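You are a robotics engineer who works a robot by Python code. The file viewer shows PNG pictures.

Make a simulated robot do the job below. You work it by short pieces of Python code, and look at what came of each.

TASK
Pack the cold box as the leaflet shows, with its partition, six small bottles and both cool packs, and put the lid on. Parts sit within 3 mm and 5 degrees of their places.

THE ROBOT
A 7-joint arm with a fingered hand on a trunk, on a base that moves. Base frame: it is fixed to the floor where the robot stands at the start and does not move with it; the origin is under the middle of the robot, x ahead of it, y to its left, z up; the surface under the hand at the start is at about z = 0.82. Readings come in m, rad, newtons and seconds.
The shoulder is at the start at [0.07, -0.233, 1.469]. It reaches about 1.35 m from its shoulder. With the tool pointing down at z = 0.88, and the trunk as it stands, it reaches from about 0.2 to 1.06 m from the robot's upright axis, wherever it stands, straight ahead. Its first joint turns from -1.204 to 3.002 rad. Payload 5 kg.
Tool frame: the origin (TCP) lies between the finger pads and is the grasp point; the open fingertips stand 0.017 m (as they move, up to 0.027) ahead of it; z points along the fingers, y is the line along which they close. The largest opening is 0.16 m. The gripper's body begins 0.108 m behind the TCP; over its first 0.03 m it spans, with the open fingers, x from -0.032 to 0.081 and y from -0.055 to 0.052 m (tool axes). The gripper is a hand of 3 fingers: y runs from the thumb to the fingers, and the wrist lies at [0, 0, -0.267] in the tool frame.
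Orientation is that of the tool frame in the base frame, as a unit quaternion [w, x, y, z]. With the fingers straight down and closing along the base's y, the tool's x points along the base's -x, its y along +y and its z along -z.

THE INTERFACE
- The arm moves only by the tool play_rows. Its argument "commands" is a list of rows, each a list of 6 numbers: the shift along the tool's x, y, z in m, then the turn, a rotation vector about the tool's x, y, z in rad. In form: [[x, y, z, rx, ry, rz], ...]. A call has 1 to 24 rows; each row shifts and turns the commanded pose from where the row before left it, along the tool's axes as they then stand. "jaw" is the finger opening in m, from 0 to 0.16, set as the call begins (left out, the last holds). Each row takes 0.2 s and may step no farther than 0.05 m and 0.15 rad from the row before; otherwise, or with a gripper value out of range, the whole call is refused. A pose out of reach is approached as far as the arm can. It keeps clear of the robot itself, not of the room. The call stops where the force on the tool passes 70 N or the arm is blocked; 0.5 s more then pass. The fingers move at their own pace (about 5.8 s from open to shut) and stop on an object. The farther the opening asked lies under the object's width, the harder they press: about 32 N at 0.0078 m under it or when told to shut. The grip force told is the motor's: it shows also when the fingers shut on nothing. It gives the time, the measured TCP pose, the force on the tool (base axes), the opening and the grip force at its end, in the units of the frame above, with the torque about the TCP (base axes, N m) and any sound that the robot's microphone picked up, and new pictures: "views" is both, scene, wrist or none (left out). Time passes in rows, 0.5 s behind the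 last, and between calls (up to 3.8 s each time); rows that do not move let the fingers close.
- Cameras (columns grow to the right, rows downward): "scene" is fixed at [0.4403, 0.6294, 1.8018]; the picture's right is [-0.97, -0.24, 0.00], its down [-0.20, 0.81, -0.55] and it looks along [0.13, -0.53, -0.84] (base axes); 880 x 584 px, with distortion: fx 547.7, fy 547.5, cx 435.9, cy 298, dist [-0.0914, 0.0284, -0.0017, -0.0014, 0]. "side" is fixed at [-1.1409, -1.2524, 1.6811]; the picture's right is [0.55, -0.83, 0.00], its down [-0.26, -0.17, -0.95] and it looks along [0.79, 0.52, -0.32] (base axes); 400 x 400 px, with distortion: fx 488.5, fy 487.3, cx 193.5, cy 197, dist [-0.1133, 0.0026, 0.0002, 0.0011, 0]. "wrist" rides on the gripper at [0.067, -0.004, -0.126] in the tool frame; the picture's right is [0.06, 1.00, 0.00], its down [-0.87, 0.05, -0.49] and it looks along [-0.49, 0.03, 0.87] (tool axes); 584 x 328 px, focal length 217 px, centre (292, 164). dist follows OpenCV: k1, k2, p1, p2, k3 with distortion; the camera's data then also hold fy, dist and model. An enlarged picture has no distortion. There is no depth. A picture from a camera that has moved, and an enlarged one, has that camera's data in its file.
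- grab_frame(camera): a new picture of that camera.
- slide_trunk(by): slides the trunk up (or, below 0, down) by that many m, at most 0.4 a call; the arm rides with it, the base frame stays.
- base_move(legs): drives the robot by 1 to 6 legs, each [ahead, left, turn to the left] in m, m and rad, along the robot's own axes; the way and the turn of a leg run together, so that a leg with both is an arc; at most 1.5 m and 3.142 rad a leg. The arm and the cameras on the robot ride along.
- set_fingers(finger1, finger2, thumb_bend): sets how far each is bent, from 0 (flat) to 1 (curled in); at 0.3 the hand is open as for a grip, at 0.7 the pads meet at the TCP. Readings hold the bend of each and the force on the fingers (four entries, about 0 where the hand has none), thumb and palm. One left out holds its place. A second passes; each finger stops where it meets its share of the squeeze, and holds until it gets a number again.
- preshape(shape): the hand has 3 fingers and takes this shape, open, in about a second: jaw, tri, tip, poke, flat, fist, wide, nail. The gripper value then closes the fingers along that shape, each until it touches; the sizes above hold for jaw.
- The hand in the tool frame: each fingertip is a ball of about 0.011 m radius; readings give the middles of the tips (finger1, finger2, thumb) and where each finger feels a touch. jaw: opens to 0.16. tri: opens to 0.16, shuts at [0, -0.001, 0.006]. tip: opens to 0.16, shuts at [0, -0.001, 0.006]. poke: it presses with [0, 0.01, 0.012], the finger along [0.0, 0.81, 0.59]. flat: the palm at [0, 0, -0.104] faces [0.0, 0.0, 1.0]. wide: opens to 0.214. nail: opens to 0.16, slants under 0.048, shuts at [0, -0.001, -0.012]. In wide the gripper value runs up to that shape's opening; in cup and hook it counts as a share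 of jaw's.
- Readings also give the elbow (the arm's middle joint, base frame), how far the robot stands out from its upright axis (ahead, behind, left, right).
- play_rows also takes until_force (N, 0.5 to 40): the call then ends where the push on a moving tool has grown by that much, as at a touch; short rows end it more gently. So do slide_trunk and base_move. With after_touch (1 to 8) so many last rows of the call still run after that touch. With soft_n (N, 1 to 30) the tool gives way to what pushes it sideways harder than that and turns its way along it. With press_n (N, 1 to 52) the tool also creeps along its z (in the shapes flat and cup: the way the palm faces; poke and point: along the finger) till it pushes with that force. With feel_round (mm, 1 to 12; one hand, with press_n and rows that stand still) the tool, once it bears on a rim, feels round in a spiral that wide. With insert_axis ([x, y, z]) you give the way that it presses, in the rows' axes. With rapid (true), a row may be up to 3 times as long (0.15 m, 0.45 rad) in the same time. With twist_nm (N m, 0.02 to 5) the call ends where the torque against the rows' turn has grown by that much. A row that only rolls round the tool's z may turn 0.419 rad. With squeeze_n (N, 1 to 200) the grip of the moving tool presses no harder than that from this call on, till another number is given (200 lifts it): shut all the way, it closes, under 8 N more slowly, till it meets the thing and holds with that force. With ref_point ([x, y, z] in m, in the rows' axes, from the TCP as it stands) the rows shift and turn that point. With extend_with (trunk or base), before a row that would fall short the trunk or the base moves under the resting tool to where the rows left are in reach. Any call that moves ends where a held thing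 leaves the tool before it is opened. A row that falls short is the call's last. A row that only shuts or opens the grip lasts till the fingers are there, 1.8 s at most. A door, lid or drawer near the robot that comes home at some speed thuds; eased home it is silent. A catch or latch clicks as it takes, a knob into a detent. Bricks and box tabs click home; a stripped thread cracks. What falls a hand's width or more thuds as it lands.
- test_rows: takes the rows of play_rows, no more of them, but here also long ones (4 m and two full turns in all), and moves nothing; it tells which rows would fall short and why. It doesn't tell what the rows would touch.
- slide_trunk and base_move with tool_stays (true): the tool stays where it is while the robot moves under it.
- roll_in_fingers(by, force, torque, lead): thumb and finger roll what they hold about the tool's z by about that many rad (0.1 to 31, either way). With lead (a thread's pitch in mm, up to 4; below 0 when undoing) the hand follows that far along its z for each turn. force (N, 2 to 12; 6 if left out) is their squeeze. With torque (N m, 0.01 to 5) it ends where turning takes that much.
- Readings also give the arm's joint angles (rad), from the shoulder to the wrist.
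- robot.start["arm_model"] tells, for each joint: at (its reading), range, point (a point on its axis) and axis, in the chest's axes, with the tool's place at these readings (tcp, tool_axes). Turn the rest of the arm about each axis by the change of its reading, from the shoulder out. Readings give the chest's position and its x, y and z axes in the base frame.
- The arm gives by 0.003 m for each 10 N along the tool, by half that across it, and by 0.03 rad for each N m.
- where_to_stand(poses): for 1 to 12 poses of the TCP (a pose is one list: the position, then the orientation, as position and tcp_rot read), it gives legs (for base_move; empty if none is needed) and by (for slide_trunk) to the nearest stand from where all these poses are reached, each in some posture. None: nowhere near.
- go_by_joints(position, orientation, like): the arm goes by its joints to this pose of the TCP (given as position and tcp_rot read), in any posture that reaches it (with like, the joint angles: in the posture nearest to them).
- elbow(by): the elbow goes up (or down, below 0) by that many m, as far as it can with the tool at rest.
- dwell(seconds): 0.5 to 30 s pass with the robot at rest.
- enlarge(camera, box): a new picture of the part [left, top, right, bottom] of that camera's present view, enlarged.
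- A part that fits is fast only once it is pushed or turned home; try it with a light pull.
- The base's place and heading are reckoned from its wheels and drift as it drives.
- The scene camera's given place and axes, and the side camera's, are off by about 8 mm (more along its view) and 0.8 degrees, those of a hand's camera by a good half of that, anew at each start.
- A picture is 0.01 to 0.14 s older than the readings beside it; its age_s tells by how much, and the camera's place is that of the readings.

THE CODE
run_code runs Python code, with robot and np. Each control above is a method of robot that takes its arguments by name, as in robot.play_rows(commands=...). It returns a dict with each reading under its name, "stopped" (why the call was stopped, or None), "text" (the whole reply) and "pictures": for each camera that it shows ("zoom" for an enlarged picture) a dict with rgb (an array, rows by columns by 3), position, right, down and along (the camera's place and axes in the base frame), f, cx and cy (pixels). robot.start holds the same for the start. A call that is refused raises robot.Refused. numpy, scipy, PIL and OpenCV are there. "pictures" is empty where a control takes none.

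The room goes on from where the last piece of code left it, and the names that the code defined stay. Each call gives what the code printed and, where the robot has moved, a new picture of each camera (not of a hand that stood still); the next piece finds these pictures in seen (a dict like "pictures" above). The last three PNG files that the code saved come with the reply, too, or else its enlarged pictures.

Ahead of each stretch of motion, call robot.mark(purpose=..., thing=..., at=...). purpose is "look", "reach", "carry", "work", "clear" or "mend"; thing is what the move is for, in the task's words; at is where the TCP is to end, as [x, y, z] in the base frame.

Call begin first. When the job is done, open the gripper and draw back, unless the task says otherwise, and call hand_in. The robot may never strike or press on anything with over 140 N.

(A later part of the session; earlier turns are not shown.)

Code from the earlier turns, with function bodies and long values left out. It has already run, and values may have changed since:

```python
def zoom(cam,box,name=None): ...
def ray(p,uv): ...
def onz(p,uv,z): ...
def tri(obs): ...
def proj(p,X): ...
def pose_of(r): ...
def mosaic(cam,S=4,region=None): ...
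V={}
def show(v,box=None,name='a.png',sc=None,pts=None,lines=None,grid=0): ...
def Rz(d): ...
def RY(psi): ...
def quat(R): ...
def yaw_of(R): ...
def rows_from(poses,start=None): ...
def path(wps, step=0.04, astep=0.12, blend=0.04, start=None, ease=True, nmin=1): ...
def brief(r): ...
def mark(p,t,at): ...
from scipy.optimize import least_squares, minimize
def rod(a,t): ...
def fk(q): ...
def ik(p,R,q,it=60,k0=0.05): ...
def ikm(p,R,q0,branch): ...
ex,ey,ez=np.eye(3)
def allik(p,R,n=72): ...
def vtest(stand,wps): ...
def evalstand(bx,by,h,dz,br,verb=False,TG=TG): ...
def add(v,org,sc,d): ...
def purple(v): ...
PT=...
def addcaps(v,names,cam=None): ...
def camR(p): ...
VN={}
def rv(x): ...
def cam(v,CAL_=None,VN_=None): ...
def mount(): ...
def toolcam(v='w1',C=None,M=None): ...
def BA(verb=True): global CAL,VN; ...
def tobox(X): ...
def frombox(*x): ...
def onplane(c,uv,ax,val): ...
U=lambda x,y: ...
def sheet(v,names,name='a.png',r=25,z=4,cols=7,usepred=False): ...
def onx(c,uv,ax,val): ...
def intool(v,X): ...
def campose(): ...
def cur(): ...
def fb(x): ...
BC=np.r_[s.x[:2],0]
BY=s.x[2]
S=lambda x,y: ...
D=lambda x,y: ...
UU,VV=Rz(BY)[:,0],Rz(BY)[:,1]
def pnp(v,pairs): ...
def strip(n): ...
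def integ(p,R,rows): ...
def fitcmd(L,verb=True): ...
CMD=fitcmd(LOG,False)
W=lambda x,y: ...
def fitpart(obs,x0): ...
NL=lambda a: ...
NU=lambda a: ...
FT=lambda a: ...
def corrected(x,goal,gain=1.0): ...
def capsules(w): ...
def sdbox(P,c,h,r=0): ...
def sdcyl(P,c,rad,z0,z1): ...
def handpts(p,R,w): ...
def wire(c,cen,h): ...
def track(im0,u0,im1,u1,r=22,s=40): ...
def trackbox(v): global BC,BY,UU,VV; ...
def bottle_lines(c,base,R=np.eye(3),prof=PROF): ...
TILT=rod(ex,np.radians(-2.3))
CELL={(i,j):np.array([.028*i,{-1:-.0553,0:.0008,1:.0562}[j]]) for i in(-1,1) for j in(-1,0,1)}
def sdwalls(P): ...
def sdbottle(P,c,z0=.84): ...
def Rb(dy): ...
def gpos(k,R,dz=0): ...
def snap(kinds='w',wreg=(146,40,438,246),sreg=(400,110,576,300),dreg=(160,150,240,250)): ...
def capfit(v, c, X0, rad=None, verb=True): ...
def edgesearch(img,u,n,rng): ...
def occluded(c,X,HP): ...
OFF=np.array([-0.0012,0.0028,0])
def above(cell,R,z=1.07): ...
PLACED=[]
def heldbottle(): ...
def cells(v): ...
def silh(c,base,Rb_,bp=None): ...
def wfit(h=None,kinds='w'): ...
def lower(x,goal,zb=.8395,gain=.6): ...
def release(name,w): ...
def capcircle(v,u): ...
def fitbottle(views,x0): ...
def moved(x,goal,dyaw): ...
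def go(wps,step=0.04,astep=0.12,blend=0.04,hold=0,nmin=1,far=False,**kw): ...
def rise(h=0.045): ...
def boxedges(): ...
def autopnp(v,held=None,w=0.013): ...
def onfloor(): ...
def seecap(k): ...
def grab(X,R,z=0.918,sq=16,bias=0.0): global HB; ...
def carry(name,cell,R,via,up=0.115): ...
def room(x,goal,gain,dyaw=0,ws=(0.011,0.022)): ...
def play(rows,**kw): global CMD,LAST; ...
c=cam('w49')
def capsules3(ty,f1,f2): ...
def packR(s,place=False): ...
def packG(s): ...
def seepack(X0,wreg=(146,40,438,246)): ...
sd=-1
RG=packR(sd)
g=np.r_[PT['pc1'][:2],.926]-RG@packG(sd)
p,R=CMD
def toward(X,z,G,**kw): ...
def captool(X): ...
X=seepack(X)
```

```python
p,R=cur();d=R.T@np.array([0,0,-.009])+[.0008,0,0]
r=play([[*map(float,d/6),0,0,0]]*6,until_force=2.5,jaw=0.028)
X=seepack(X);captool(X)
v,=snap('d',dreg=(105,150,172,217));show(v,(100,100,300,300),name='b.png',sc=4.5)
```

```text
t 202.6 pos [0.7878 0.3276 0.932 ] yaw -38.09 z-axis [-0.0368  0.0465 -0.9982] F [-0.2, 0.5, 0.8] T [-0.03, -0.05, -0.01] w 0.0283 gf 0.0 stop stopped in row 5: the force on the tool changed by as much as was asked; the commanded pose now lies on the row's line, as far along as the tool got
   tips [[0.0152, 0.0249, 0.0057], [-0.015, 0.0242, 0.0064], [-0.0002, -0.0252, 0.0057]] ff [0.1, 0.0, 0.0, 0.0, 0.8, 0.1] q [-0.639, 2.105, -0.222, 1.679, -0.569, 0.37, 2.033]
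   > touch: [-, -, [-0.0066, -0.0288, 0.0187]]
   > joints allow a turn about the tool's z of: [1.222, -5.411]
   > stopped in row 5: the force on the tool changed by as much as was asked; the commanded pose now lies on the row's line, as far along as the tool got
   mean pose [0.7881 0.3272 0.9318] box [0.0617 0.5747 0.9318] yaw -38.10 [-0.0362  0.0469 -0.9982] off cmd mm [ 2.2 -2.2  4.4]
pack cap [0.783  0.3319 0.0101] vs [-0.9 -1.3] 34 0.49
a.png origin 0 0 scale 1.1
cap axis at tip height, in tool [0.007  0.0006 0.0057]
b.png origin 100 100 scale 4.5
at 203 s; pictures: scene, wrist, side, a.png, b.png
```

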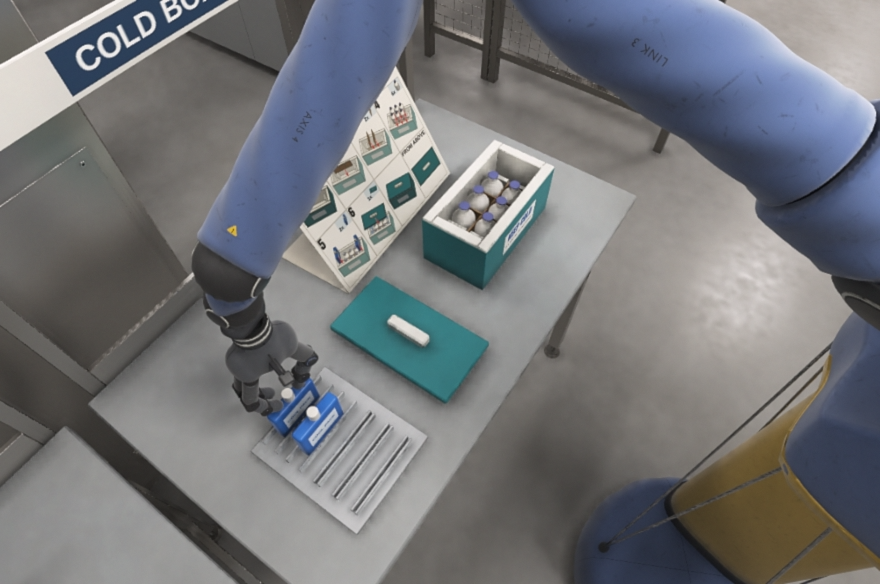

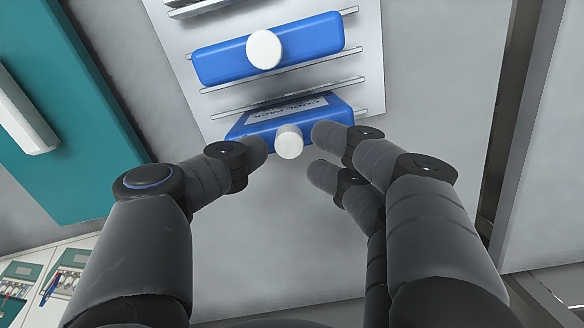

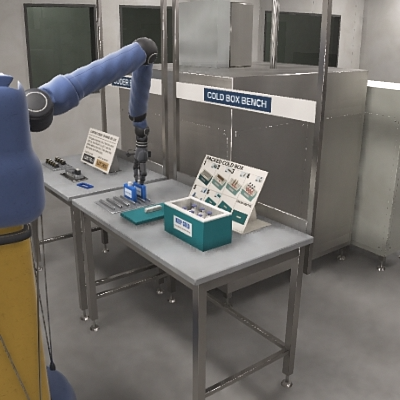

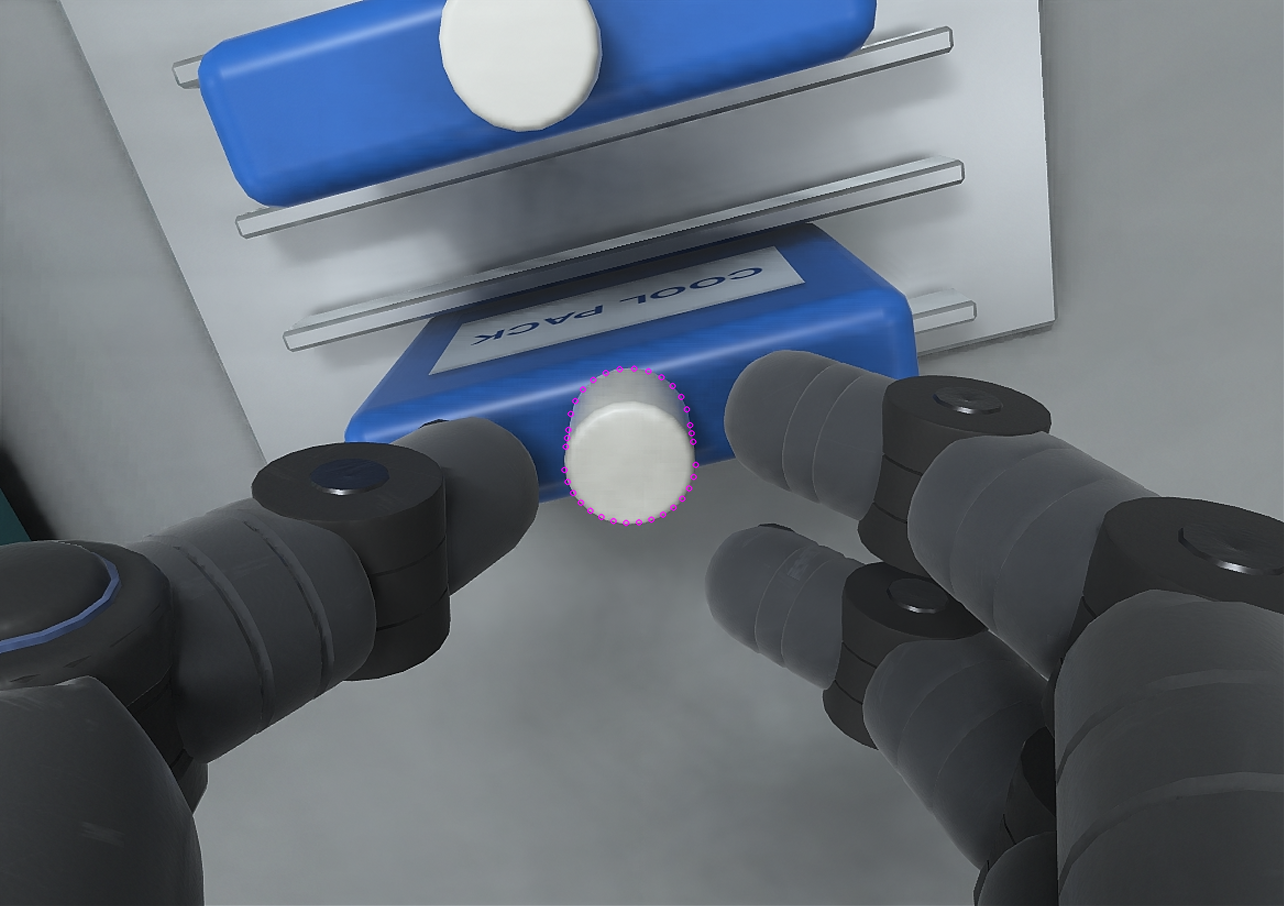

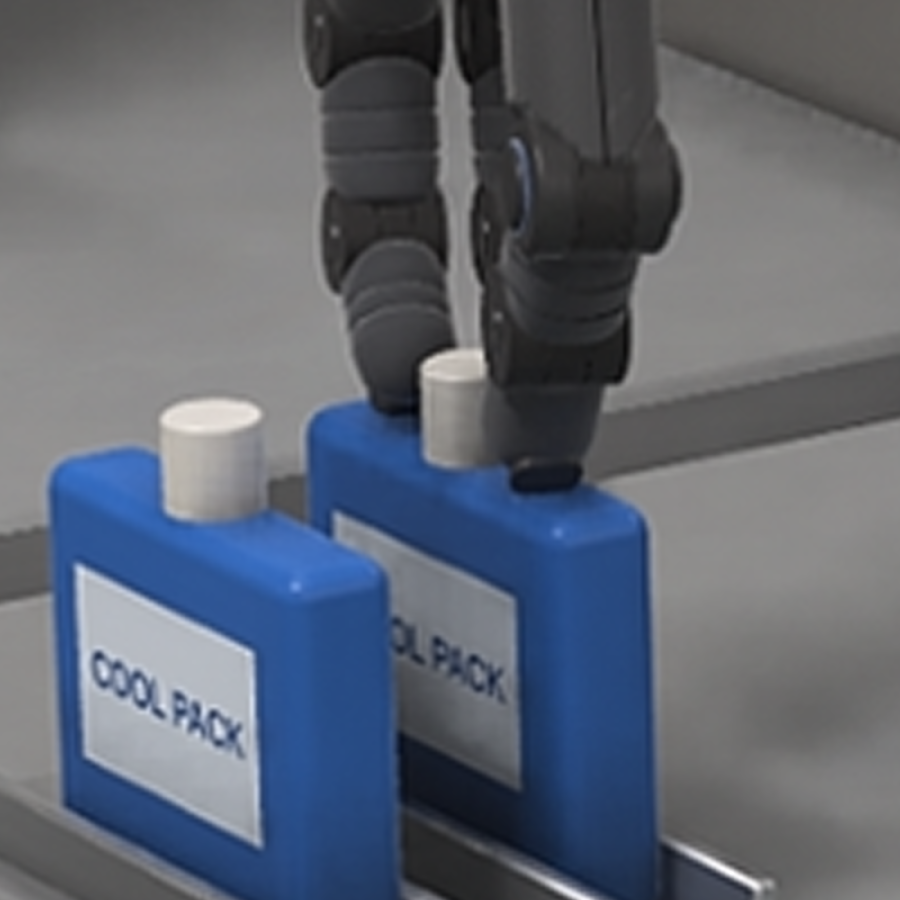

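```python
r=play([[0]*6]*2,jaw=0.0,squeeze_n=20)
print(r['text'])
v=snap('w',wreg=(73,0,511,328));show(v[0],sc=0.7);print(v)
```

```text
t 204.7 pos [0.7881 0.3285 0.9307] yaw -38.10 z-axis [-0.0355  0.0503 -0.9981] F [-0.8, -0.3, 0.7] T [0.03, -0.02, -0.04] w 0.0071 gf 19.7 stop None
   tips [[0.0145, 0.0178, 0.0058], [-0.0146, -0.0011, 0.0018], [0.0003, -0.0151, 0.0042]] ff [11.1, 0.1, 0.0, 0.0, 12.8, 0.0] q [-0.639, 2.096, -0.213, 1.677, -0.581, 0.368, 2.028]
   > mean force: [-0.17, -0.34, 0.56]
   > touch: [[0.0123, 0.0104, 0.0059], -, [0.0027, -0.0073, 0.0041]]
   > joints allow a turn about the tool's z of: [1.222, -5.411]
   mean pose [0.7886 0.3286 0.9311] box [0.0617 0.5762 0.9311] yaw -38.15 [-0.0356  0.0489 -0.9982] off cmd mm [ 2.8 -0.8 -0.7]
clock: 204.7
position: [0.7881, 0.3285, 0.9307]
tcp_rot: [-0.025, 0.326, 0.945, 0.018]
contact_force: [-0.8, -0.3, 0.7]
mean force: [-0.17, -0.34, 0.56]
torque: [0.03, -0.02, -0.04]
gripper_width: 0.0071
grasp_force: 19.7
shape: jaw
bend: [0.66, 0.75, 0.68]
finger forces: [11.1, 0.1, 0.0, 0.0, 12.8, 0.0]
fingertips: [[0.0145, 0.0178, 0.0058], [-0.0146, -0.0011, 0.0018], [0.0003, -0.0151, 0.0042]]
touch: [[0.0123, 0.0104, 0.0059], -, [0.0027, -0.0073, 0.0041]]
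joint angles: [-0.639, 2.096, -0.213, 1.677, -0.581, 0.368, 2.028]
elbow: [0.5602, 0.1109, 1.6086]
joints allow a turn about the tool's z of: [1.222, -5.411]
trunk travel left (down, up): [-0.799, 0.141]
robot x, y, heading: [-0.1789, 0.3208, 0.95]
stands out: [0.643, 0.28, 0.28, 0.854]
chest position: [-0.1695, 0.3154, 1.4078]
chest axes: [[0.5837, 0.812, -0.003], [-0.812, 0.5837, 0.0064], [0.007, -0.0013, 1.0]]
a.png origin 0 0 scale 0.7
['w61']
at 205 s; pictures: scene, wrist, side, a.png
```

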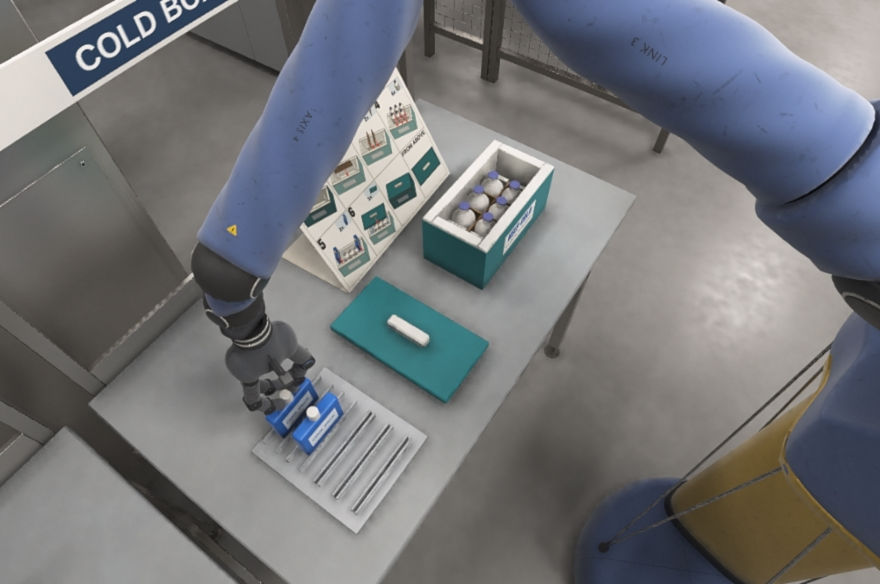

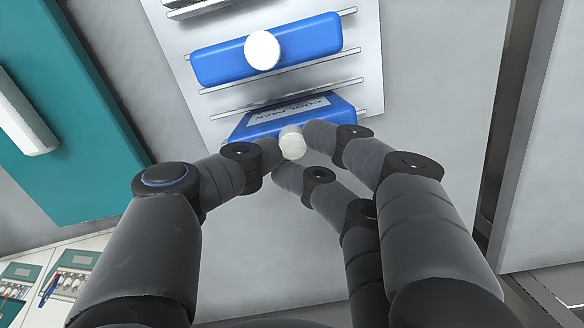

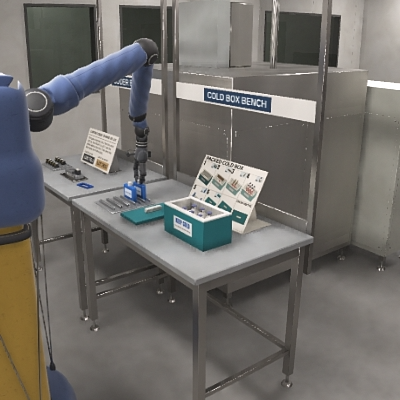

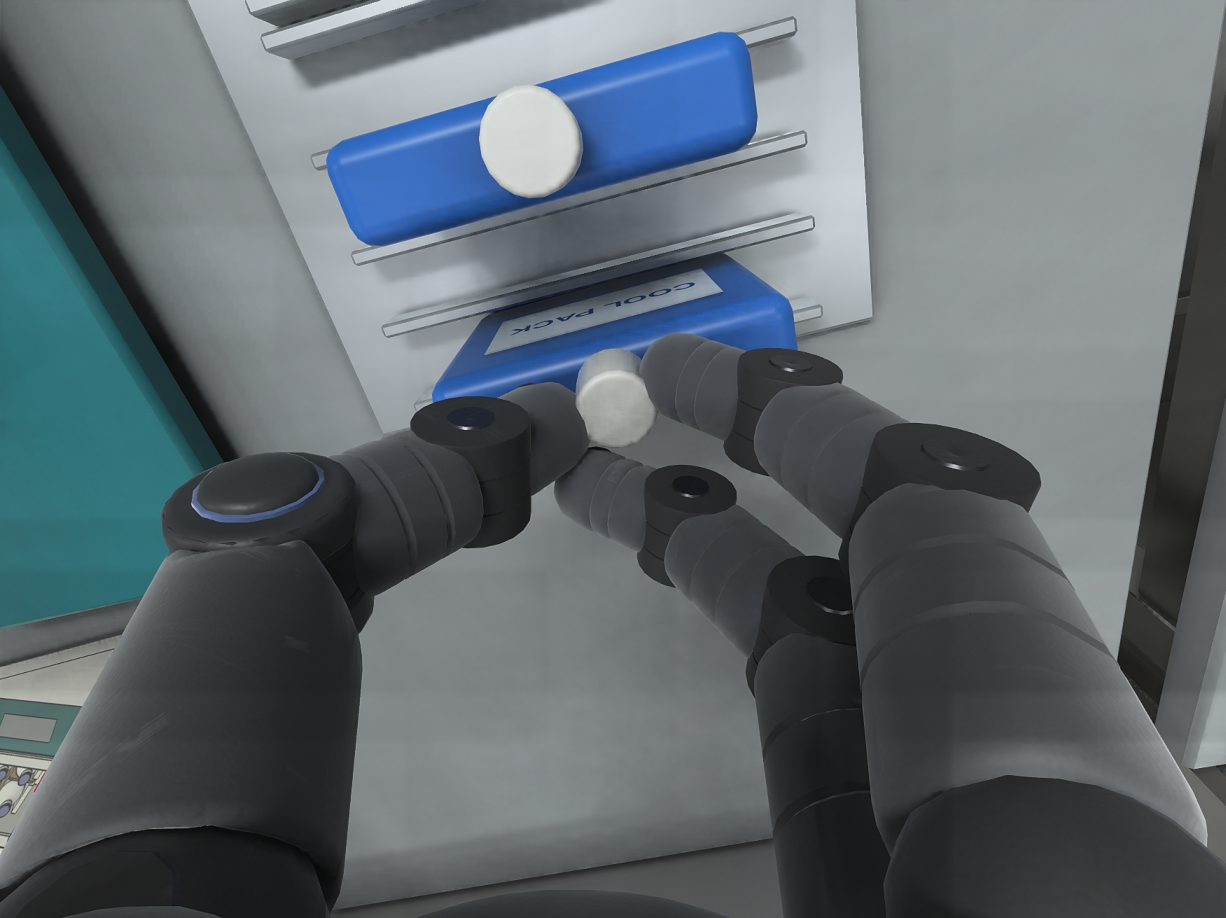

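```python
RP=packR(-1,True)
tp=frombox(0,-0.1055,0.9425)-RP@packG(-1)
mark('carry','cool pack',tp)
p,R=cur()
r=go([(p+[0,0,0.018],R)],step=0.008,hold=0)
v=snap('w',wreg=(146,40,438,246));show(v[0],sc=1.0);print(v);show('w61',(292,160,1460,984),'b.png',sc=1.0)
```

```text
t 205.9 pos [0.79   0.3278 0.9475] yaw -37.98 z-axis [-0.0369  0.0465 -0.9982] F [-0.7, -0.6, -1.7] T [-0.01, -0.03, 0.05] w 0.0068 gf 20.4 stop None
   tips [[0.0145, 0.0178, 0.0058], [-0.0155, -0.0022, 0.0017], [-0.0002, -0.0146, 0.0042]] ff [13.6, 0.0, 0.0, 0.0, 15.8, 0.1] q [-0.599, 2.105, -0.23, 1.686, -0.599, 0.38, 2.025]
   > touch: [[0.0116, 0.0125, 0.0054], -, [0.0022, -0.0066, 0.0053]]
   > joints allow a turn about the tool's z of: [1.222, -5.411]
   mean pose [0.7899 0.3279 0.9478] box [0.0632 0.576  0.9478] yaw -38.02 [-0.0358  0.0467 -0.9983] off cmd mm [ 2.8 -1.2 -1.6]
a.png origin 0 0 scale 1.0
['w62']
b.png origin 292 160 scale 1.0
at 206 s; pictures: scene, wrist, side, a.png, b.png
```

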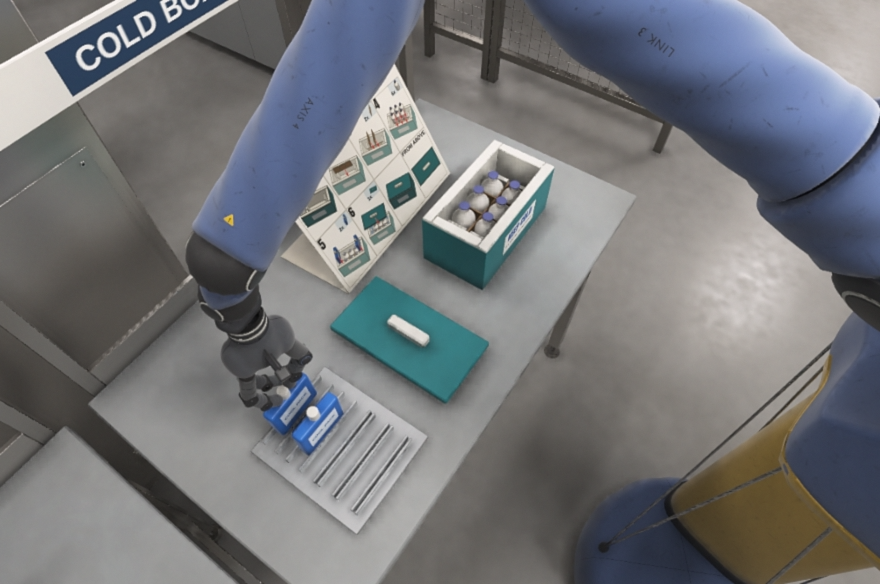

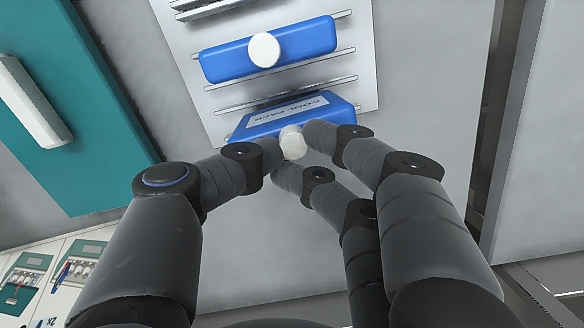

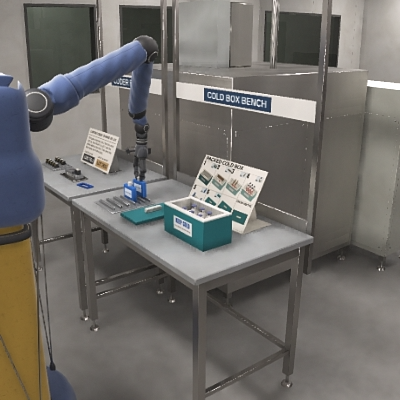

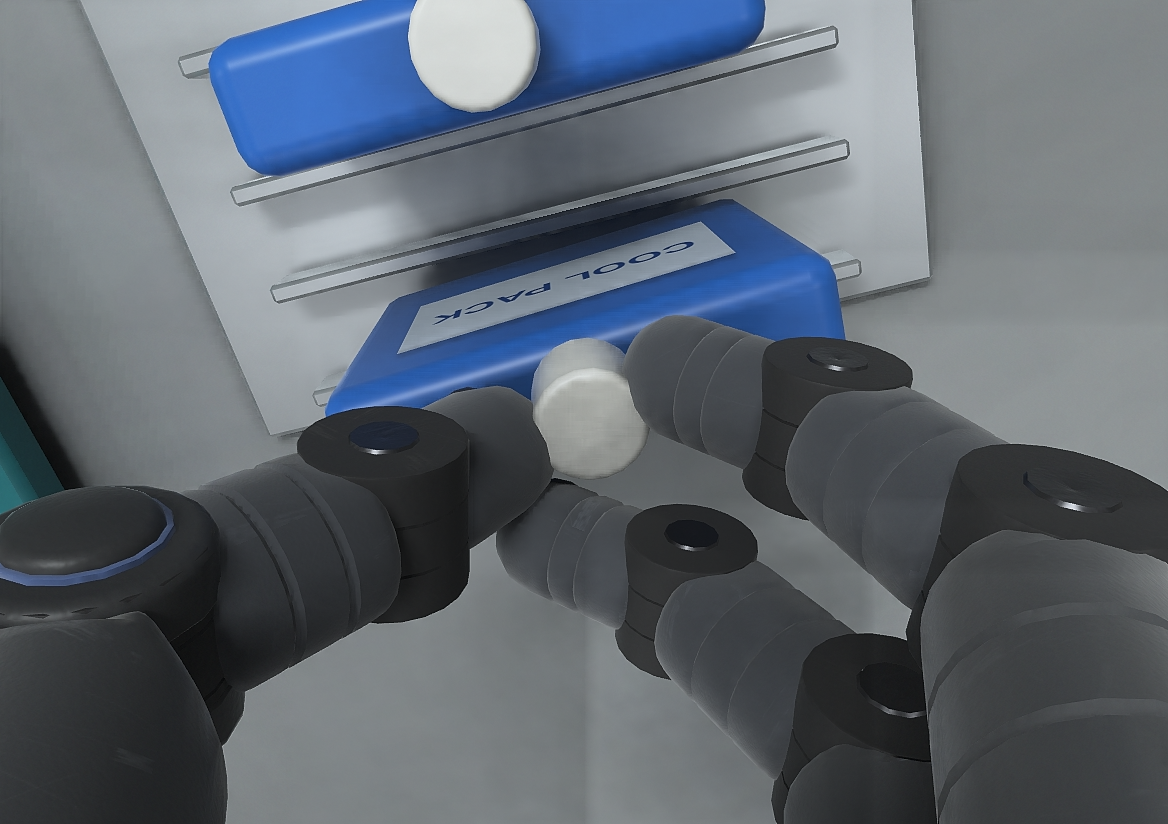

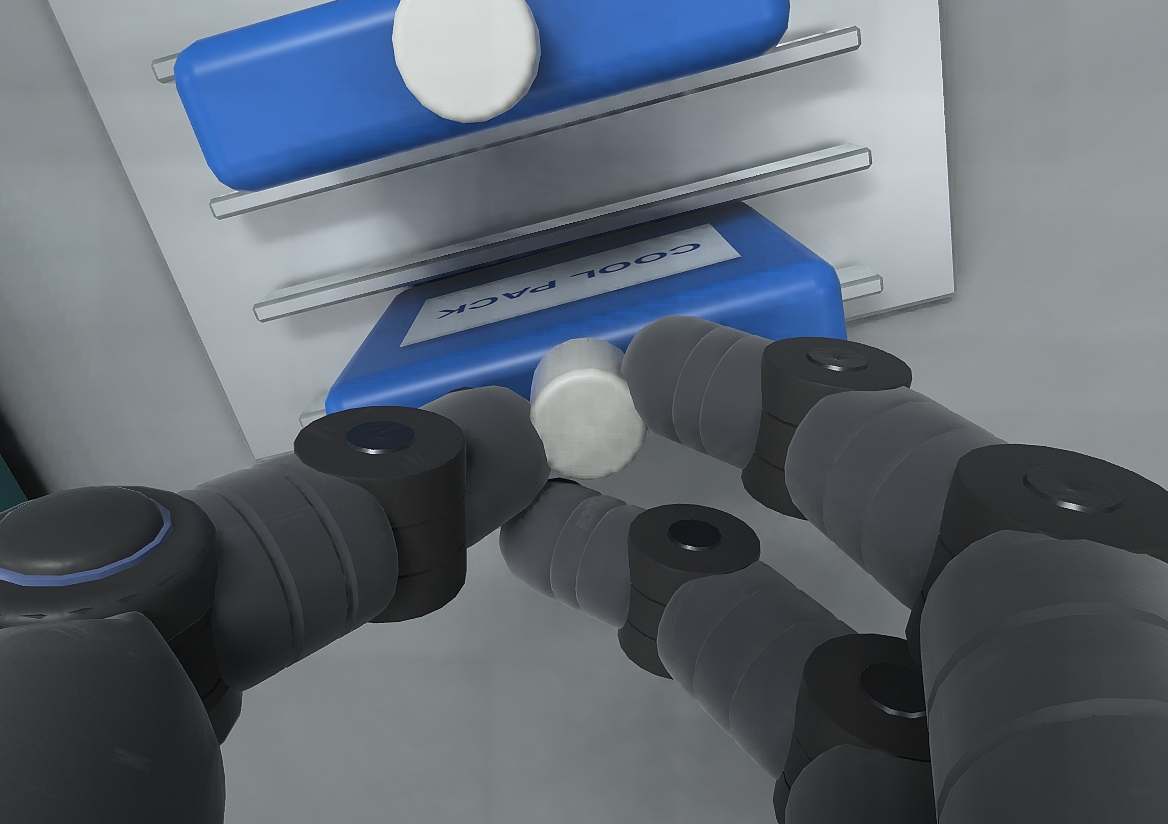

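```python
p,R=CMD
end=tp+OFF;end[2]=1.074
r=go([(np.r_[p[:2],1.075],R),(frombox(0.02,0.25,1.10),Rz(50)@R),(np.r_[end[:2],1.095],RP),(end,RP)],step=0.03,astep=0.09,blend=0.025,far=True)
v=snap('wsd',sreg=(420,70,596,260),dreg=(170,130,250,250));print(v)
show(v[0],sc=1.0);show(v[1],name='b.png');show(v[2],name='c.png')
```

```text
rows 29
t 213.4 pos [ 0.4987 -0.2811  1.0748] yaw 52.48 z-axis [-0.0503 -0.0337 -0.9982] F [-0.9, -0.9, -1.2] T [0.01, 0.01, -0.01] w 0.0066 gf 20.2 stop None
   tips [[0.0145, 0.0178, 0.0058], [-0.0155, -0.0022, 0.0017], [0.0002, -0.0148, 0.0035]] ff [14.3, 0.1, 0.0, 0.0, 16.3, 0.1] q [0.136, 2.395, -1.861, 1.918, 0.005, 0.471, -0.18]
   > touch: [[0.0118, 0.0107, 0.0059], -, [0.0023, -0.0077, 0.0053]]
   > joints allow a turn about the tool's z of: [3.491, -3.142]
   mean pose [ 0.4991 -0.2812  1.0744] box [ 0.003  -0.0963  1.0744] yaw 52.52 [-0.0501 -0.0332 -0.9982] off cmd mm [ 2.7 -0.9  0.4]
['w63', 's63', 'd63']
a.png origin 0 0 scale 1.0
b.png origin 0 0 scale 1.0526315789473684
c.png origin 0 0 scale 1.3888888888888888
at 213 s; pictures: scene, wrist, side, a.png, b.png, c.png
```

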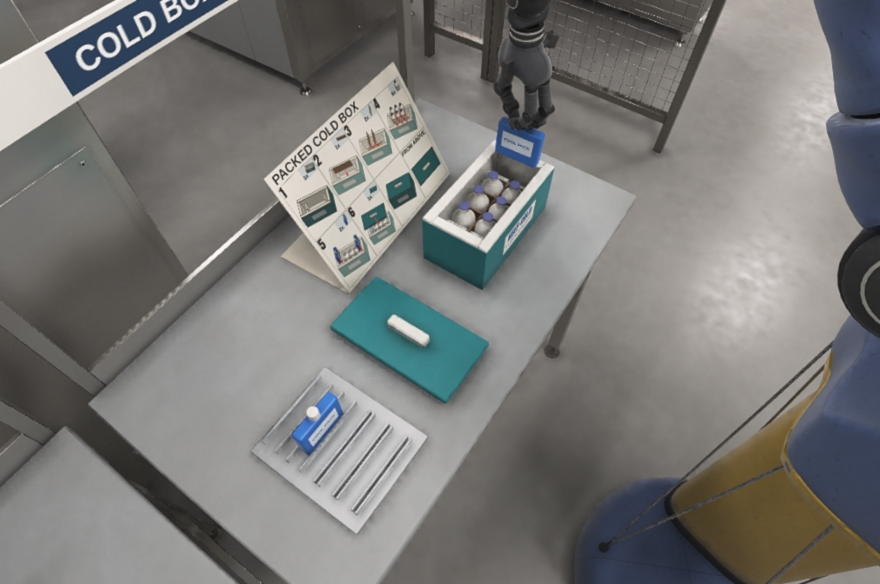

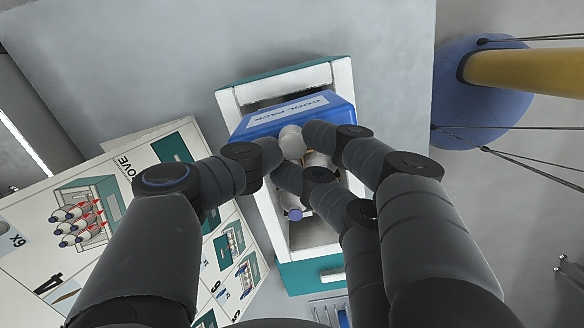

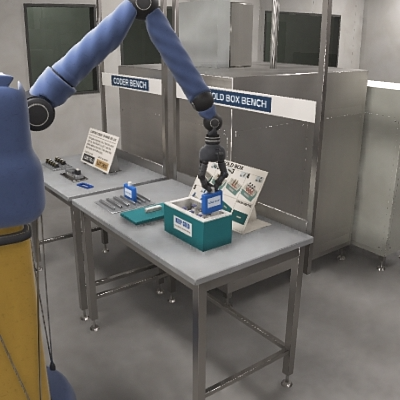

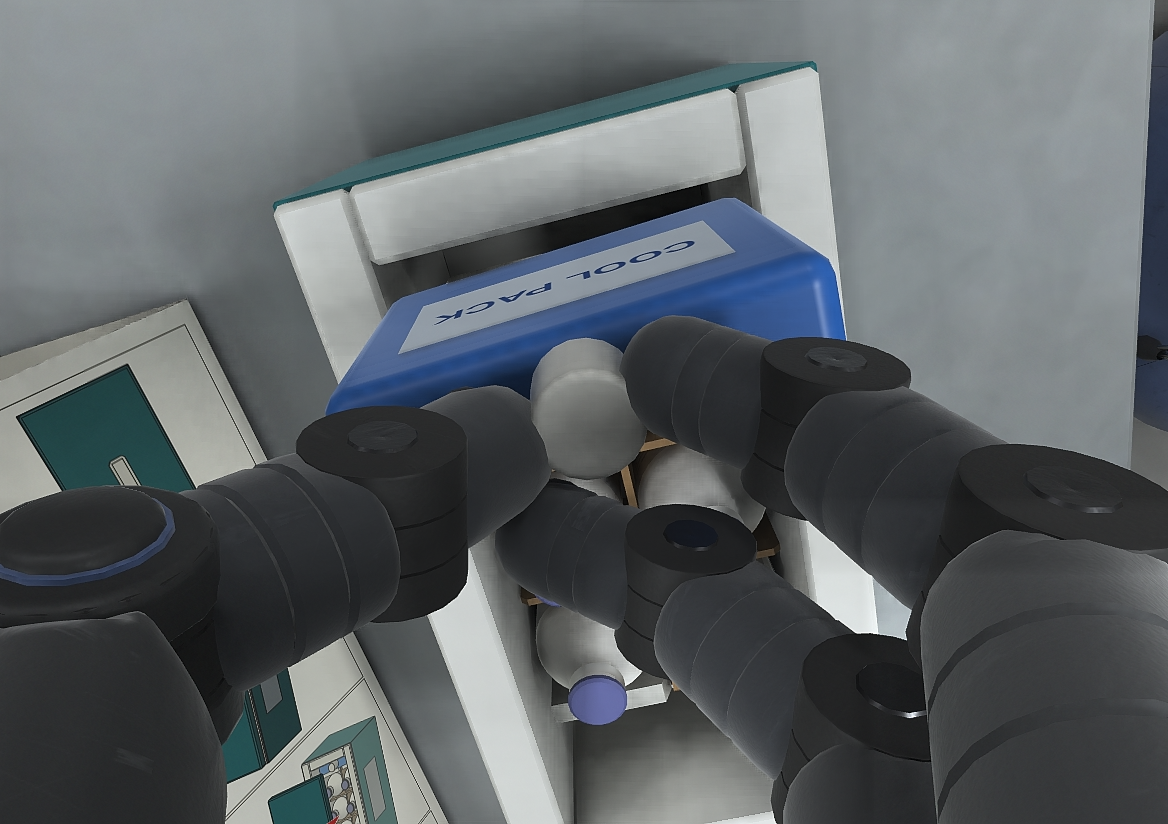

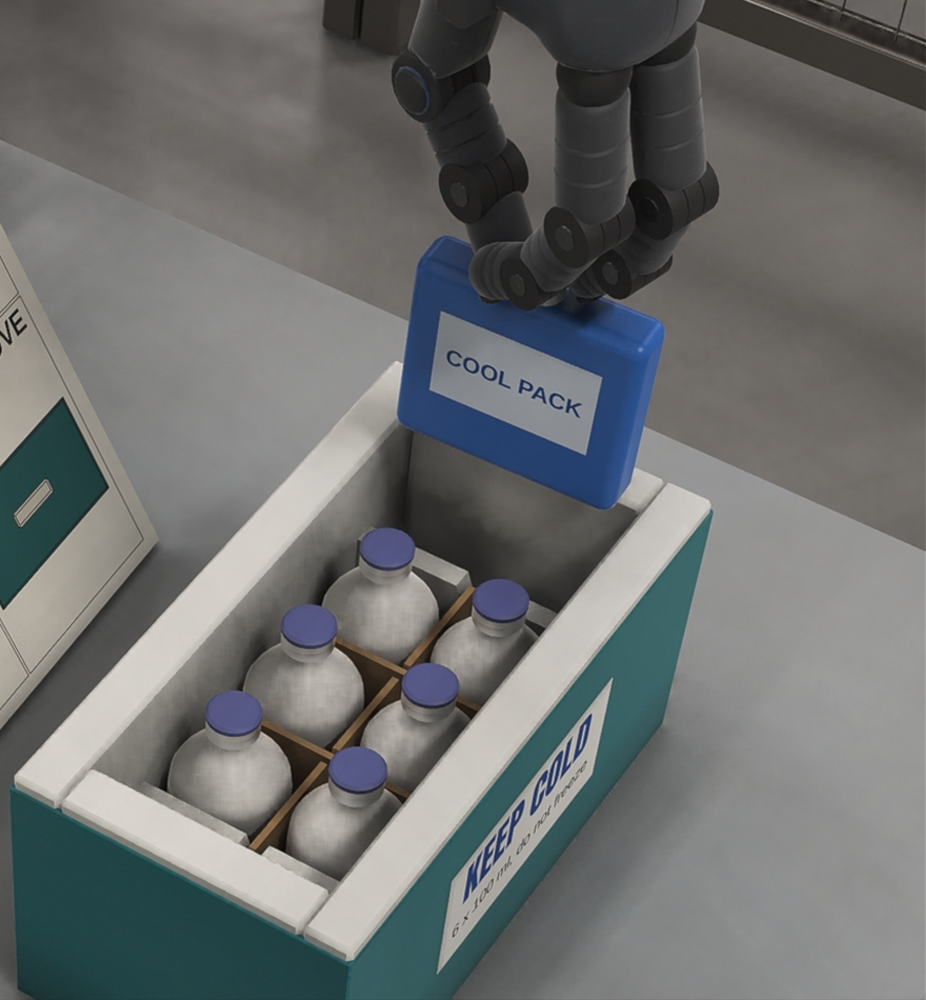

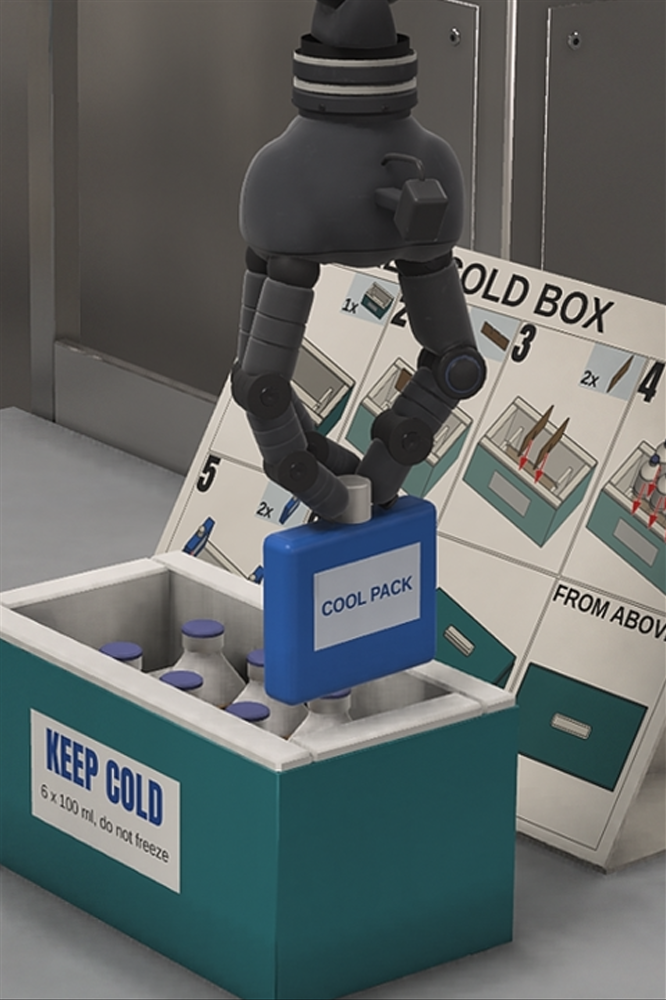

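```python
trackbox('s63')
```

```text
box [  0.5299  -0.19   -20.3984] moved [ 1.4 -0.8] 0.25 ['bFL', 'bFR', 'bBL', 'kTL', 'kTR', 'kBL', 'kBR'] 0.4
at 213 s; pictures: none, as the robot has not moved
```

```python
def packpts(x):
    G=np.array([[a,b,c] for a in np.linspace(-.04,.04,11) for b in(-.005,.005) for c in np.linspace(.007,.081,10)])
    P=np.array([frombox(*(x[:3]+rv(x[3:6])@g)) for g in G]);return np.c_[P,np.full(len(P),.011)]
x=np.r_[0.003,-0.106,0.965,0,0,0]
pts=autopnp('w63',packpts(x),0.02)
# label corners: (su, sv, top?) 
obs=[('w63',(-1,-1,-1),(701,221)),('w63',(-1,-1,1),(736,251)),('w63',(1,-1,1),(398,353)),('w63',(1,-1,-1),(422,307))]
obs+=[('s63',k,np.array(u)/1.05263) for k,u in [((1,1,1),(442,311)),((-1,1,1),(602,377)),((-1,1,-1),(586,455)),((1,1,-1),(429,388))]]
obs+=[('d63',k,np.array(u)/1.38889) for k,u in [((-1,-1,1),(314,573)),((1,-1,1),(420,542)),((1,-1,-1),(420,619)),((-1,-1,-1),(314,651))]]
def lab(x,k,D): return frombox(*(x[:3]+rv(x[3:6])@(np.array(k)*D+[0,0,.044])))
s=least_squares(lambda y:np.concatenate([proj(cam(v),lab(y,k,y[6:]))-u for v,k,u in obs]),np.r_[x,.033,.0125,.02],x_scale=1e-3);y=s.x
print(y[:3],np.degrees(y[3:6]),y[6:],s.fun.round(1))
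def fitpack(views,y,free=False,rngs=(4,3),hide=None):
    y=y.copy();D0=y[6:].copy();y0=y.copy()
    for rng in rngs:
        E=[]
        for v in views:
            c=cam(v);img=V[v]['rgb'].astype(np.float32);sv=np.sign(tobox(c['position'])[1]-y[1])
            K=[((t,sv,s_),(1,0,0)) for t in np.linspace(-.88,.88,12) for s_ in(-1,1)]+[((s_,sv,t),(0,0,1)) for t in np.linspace(-.75,.75,7) for s_ in(-1,1)]
            for k,d in K:
                X=lab(y,k,y[6:]);dd=c['position']-X;dd/=np.linalg.norm(dd);Q=(X+np.outer(np.linspace(.001,.2,100),dd)-BC)@Rz(BY)
                if sdwalls(Q).min()<0.002 or any(sdbottle(Q,CELL[j]).min()<0.002 for j in PLACED): continue
                u=proj(c,X);t=proj(c,lab(y,np.array(k)+.02*np.array(d),y[6:]))-u;t/=np.linalg.norm(t);n=np.array([-t[1],t[0]]);e=edgesearch(img,u,n,rng)
                if e is not None: E.append((c,k,n,e[0],v))
        s=least_squares(lambda y:np.r_[[(proj(c,lab(y,k,y[6:]))-u)@n for c,k,n,u,v in E],(y[6:]-D0)/(1 if free else 1e-5),(y[:6]-y0[:6])/np.r_[[.01]*3,[.1]*3]],y,x_scale=1e-3,loss='soft_l1');y=s.x
    print('pack base',y[:3],'rot',np.degrees(y[3:6]).round(2),'D',y[6:],{v:(sum(e[4]==v for e in E),round(float(np.median([abs(f) for f,e in zip(s.fun,E) if e[4]==v] or [0])),2)) for v in views});return y
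y=fitpack(['w63','s63','d63'],y,True)
_=fitpack(['w63'],y);_=fitpack(['s63','d63'],y);_=fitpack(['w63','s63'],y)
def showpack(v,y,name,sc=None,box=None):
    c=cam(v);L=[];h=np.array([.047,.0125,.044])
    for ax in range(3):
        for s1 in(-1,1):
            for s2 in(-1,1):
                L.append(tuple(proj(c,lab(y,np.roll([e,s1,s2],ax),h)) for e in(-1,1)))
    show(v,box,name,sc,lines=L,pts=pts if v[0]=='w' else None)
showpack('w63',y,'a.png',1);showpack('s63',y,'b.png');showpack('d63',y,'c.png')
```

```text
autopnp [ 0.0003 -0.0015 -0.0013] [ 0.0002 -0.0001  0.0002] 21 med 0.19
[ 0.0003 -0.1046  0.9722] [ 0.1659 -1.3456  2.9401] [0.0349 0.0113 0.02  ] [ 0.8 -0.2 -0.1  0.  -0.5  0.6  0.4 -0.3  0.1 -0.7  0.1  0.2 -1.1 -0.2  0.7  0.5  0.4  1.2  0.1  0.3 -0.1 -0.9  0.7  0.3]
pack base [ 0.0001 -0.1045  0.9726] rot [ 0.01 -1.02  3.04] D [0.0349 0.0117 0.0201] {'w63': (38, 0.2), 's63': (38, 0.06), 'd63': (38, 0.12)}
pack base [ 0.0001 -0.1045  0.9722] rot [-0.09 -0.95  3.04] D [0.0349 0.0117 0.0201] {'w63': (38, 0.02)}
pack base [-0.0001 -0.104   0.9727] rot [ 0.25 -0.96  2.97] D [0.0349 0.0117 0.0201] {'s63': (38, 0.12), 'd63': (38, 0.1)}
pack base [ 0.     -0.1045  0.9726] rot [-0.03 -0.88  3.09] D [0.0349 0.0117 0.0201] {'w63': (38, 0.08), 's63': (38, 0.11)}
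a.png origin 0 0 scale 1
b.png origin 0 0 scale 1.0526315789473684
c.png origin 0 0 scale 1.3888888888888888
at 213 s; pictures: a.png, b.png, c.png
```

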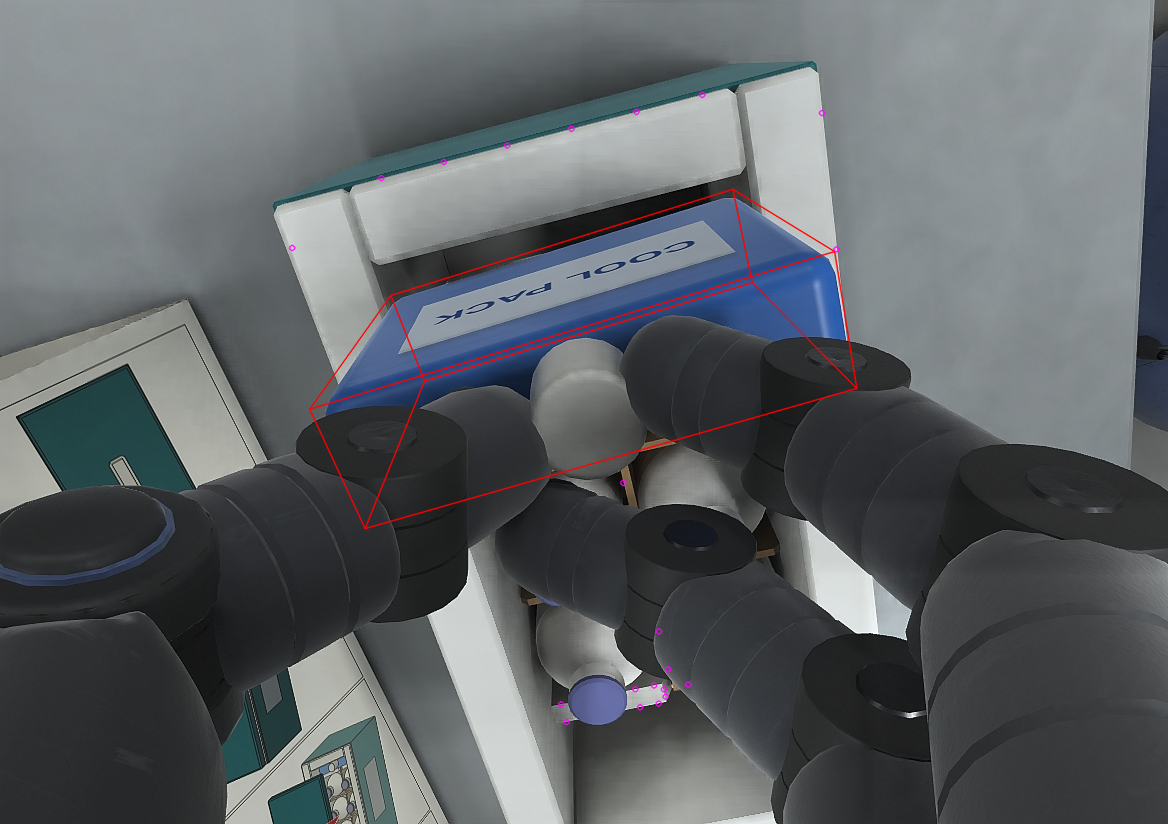

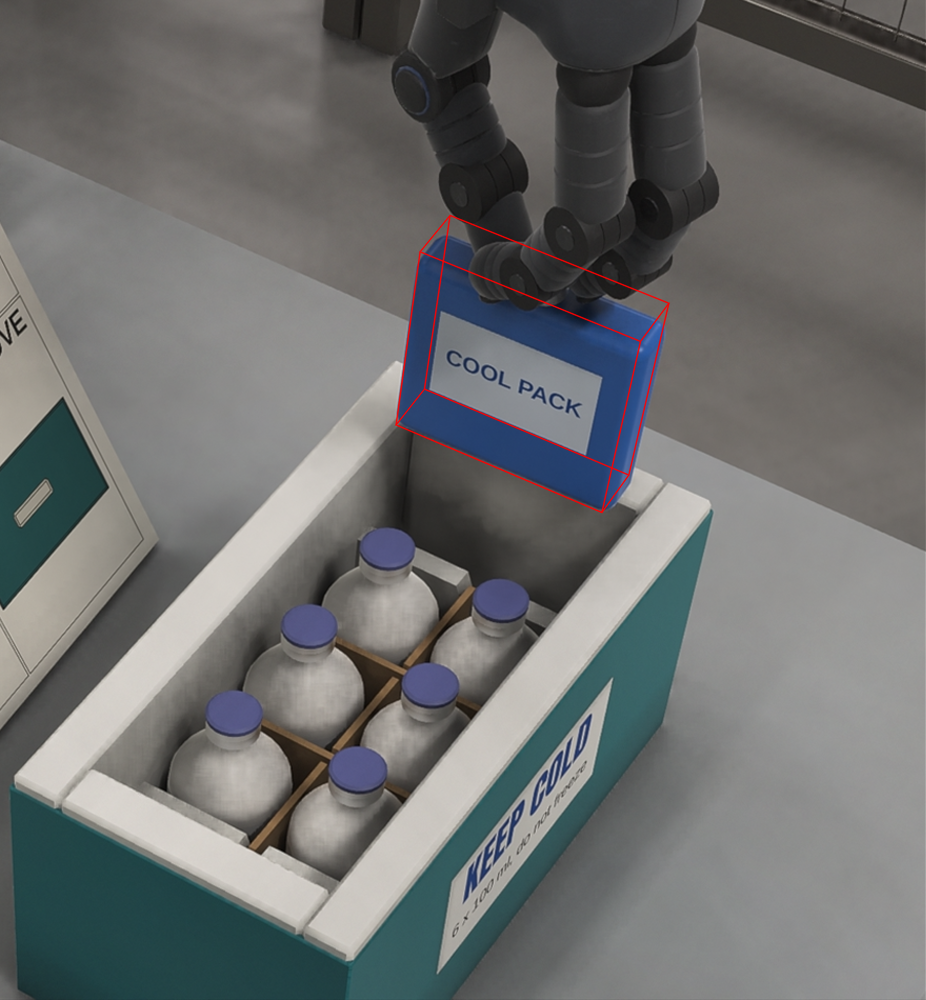

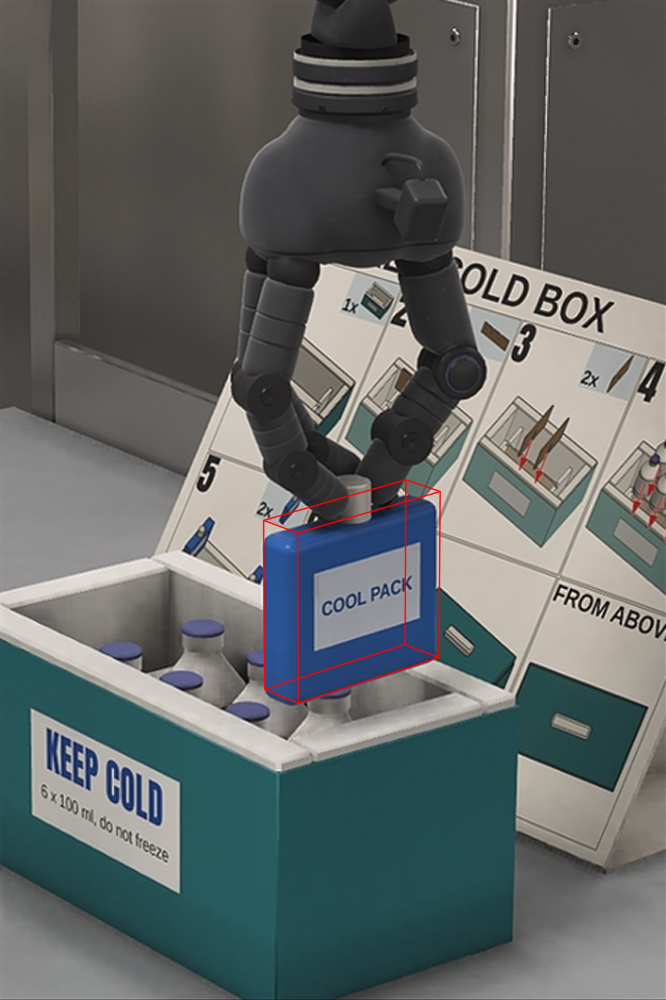

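```python
def truetool(v):
    n=VN[v];return V[v]['tcp']+n[:3],rv(n[3:])@V[v]['R']
def clear(p,R,C):
    Q=(p+C[:,:3]@R.T-BC)@Rz(BY);n=len(C)//3
    Qw=Q.copy();Qw[:,1]+=0.002*np.sign(Q[:,1])
    dw=sdwalls(Qw)-C[:,3];db=np.min([sdbottle(Q,CELL[k]) for k in PLACED],0)-C[:,3]
    return np.array([[dw[i*n:(i+1)*n].min(),db[i*n:(i+1)*n].min()] for i in range(3)]).T*1000
pc,Rc_=campose();pt_=pc+VN['w63'][:3]
print(tobox(pt_))
for zb in (.848,.845,.842,.840):
    dR=Rz(BY)@rv(-y[3:6])@Rz(BY).T;P=frombox(0,-.1055,zb)+dR@(pt_-frombox(*y[:3]));R=dR@Rc_
    print(zb,tobox(P),'held',clear(P,R,capsules3(-.0148,.0178,-.0022)).round(1).tolist(),'open.018',clear(P,R,capsules(.018)).round(1).tolist(),'.022',clear(P,R,capsules(.022)).round(1).tolist())
show('d63',(150,330,350,540),'a.png');
```

```text
[ 0.0037 -0.0977  1.0727]
0.848 [ 0.0058 -0.099   0.9479] held [[-0.8, 1.8, 20.0], [26.5, 23.5, 10.1]] open.018 [[-2.5, 2.3, 15.3], [27.9, 23.3, 2.0]] .022 [[-2.6, 3.0, 13.5], [28.6, 23.2, 0.8]]
0.845 [ 0.0058 -0.099   0.9449] held [[-1.9, 1.8, 17.0], [25.5, 22.8, 8.7]] open.018 [[-3.7, 2.3, 14.9], [26.5, 22.7, -0.8]] .022 [[-3.7, 3.0, 13.0], [27.0, 22.7, -0.9]]
0.842 [ 0.0058 -0.099   0.9419] held [[-2.9, 1.8, 14.0], [23.8, 22.5, 7.4]] open.018 [[-3.8, 2.3, 14.6], [24.8, 22.4, -3.1]] .022 [[-4.4, 2.8, 12.8], [25.3, 22.4, -3.7]]
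0.84 [ 0.0058 -0.099   0.9399] held [[-2.9, 1.8, 12.0], [22.7, 22.3, 6.7]] open.018 [[-4.7, 2.3, 12.8], [23.8, 22.3, -5.1]] .022 [[-5.3, 2.8, 12.7], [24.3, 22.3, -4.9]]
a.png origin 150 330 scale 4.761904761904762
at 213 s; pictures: a.png
```

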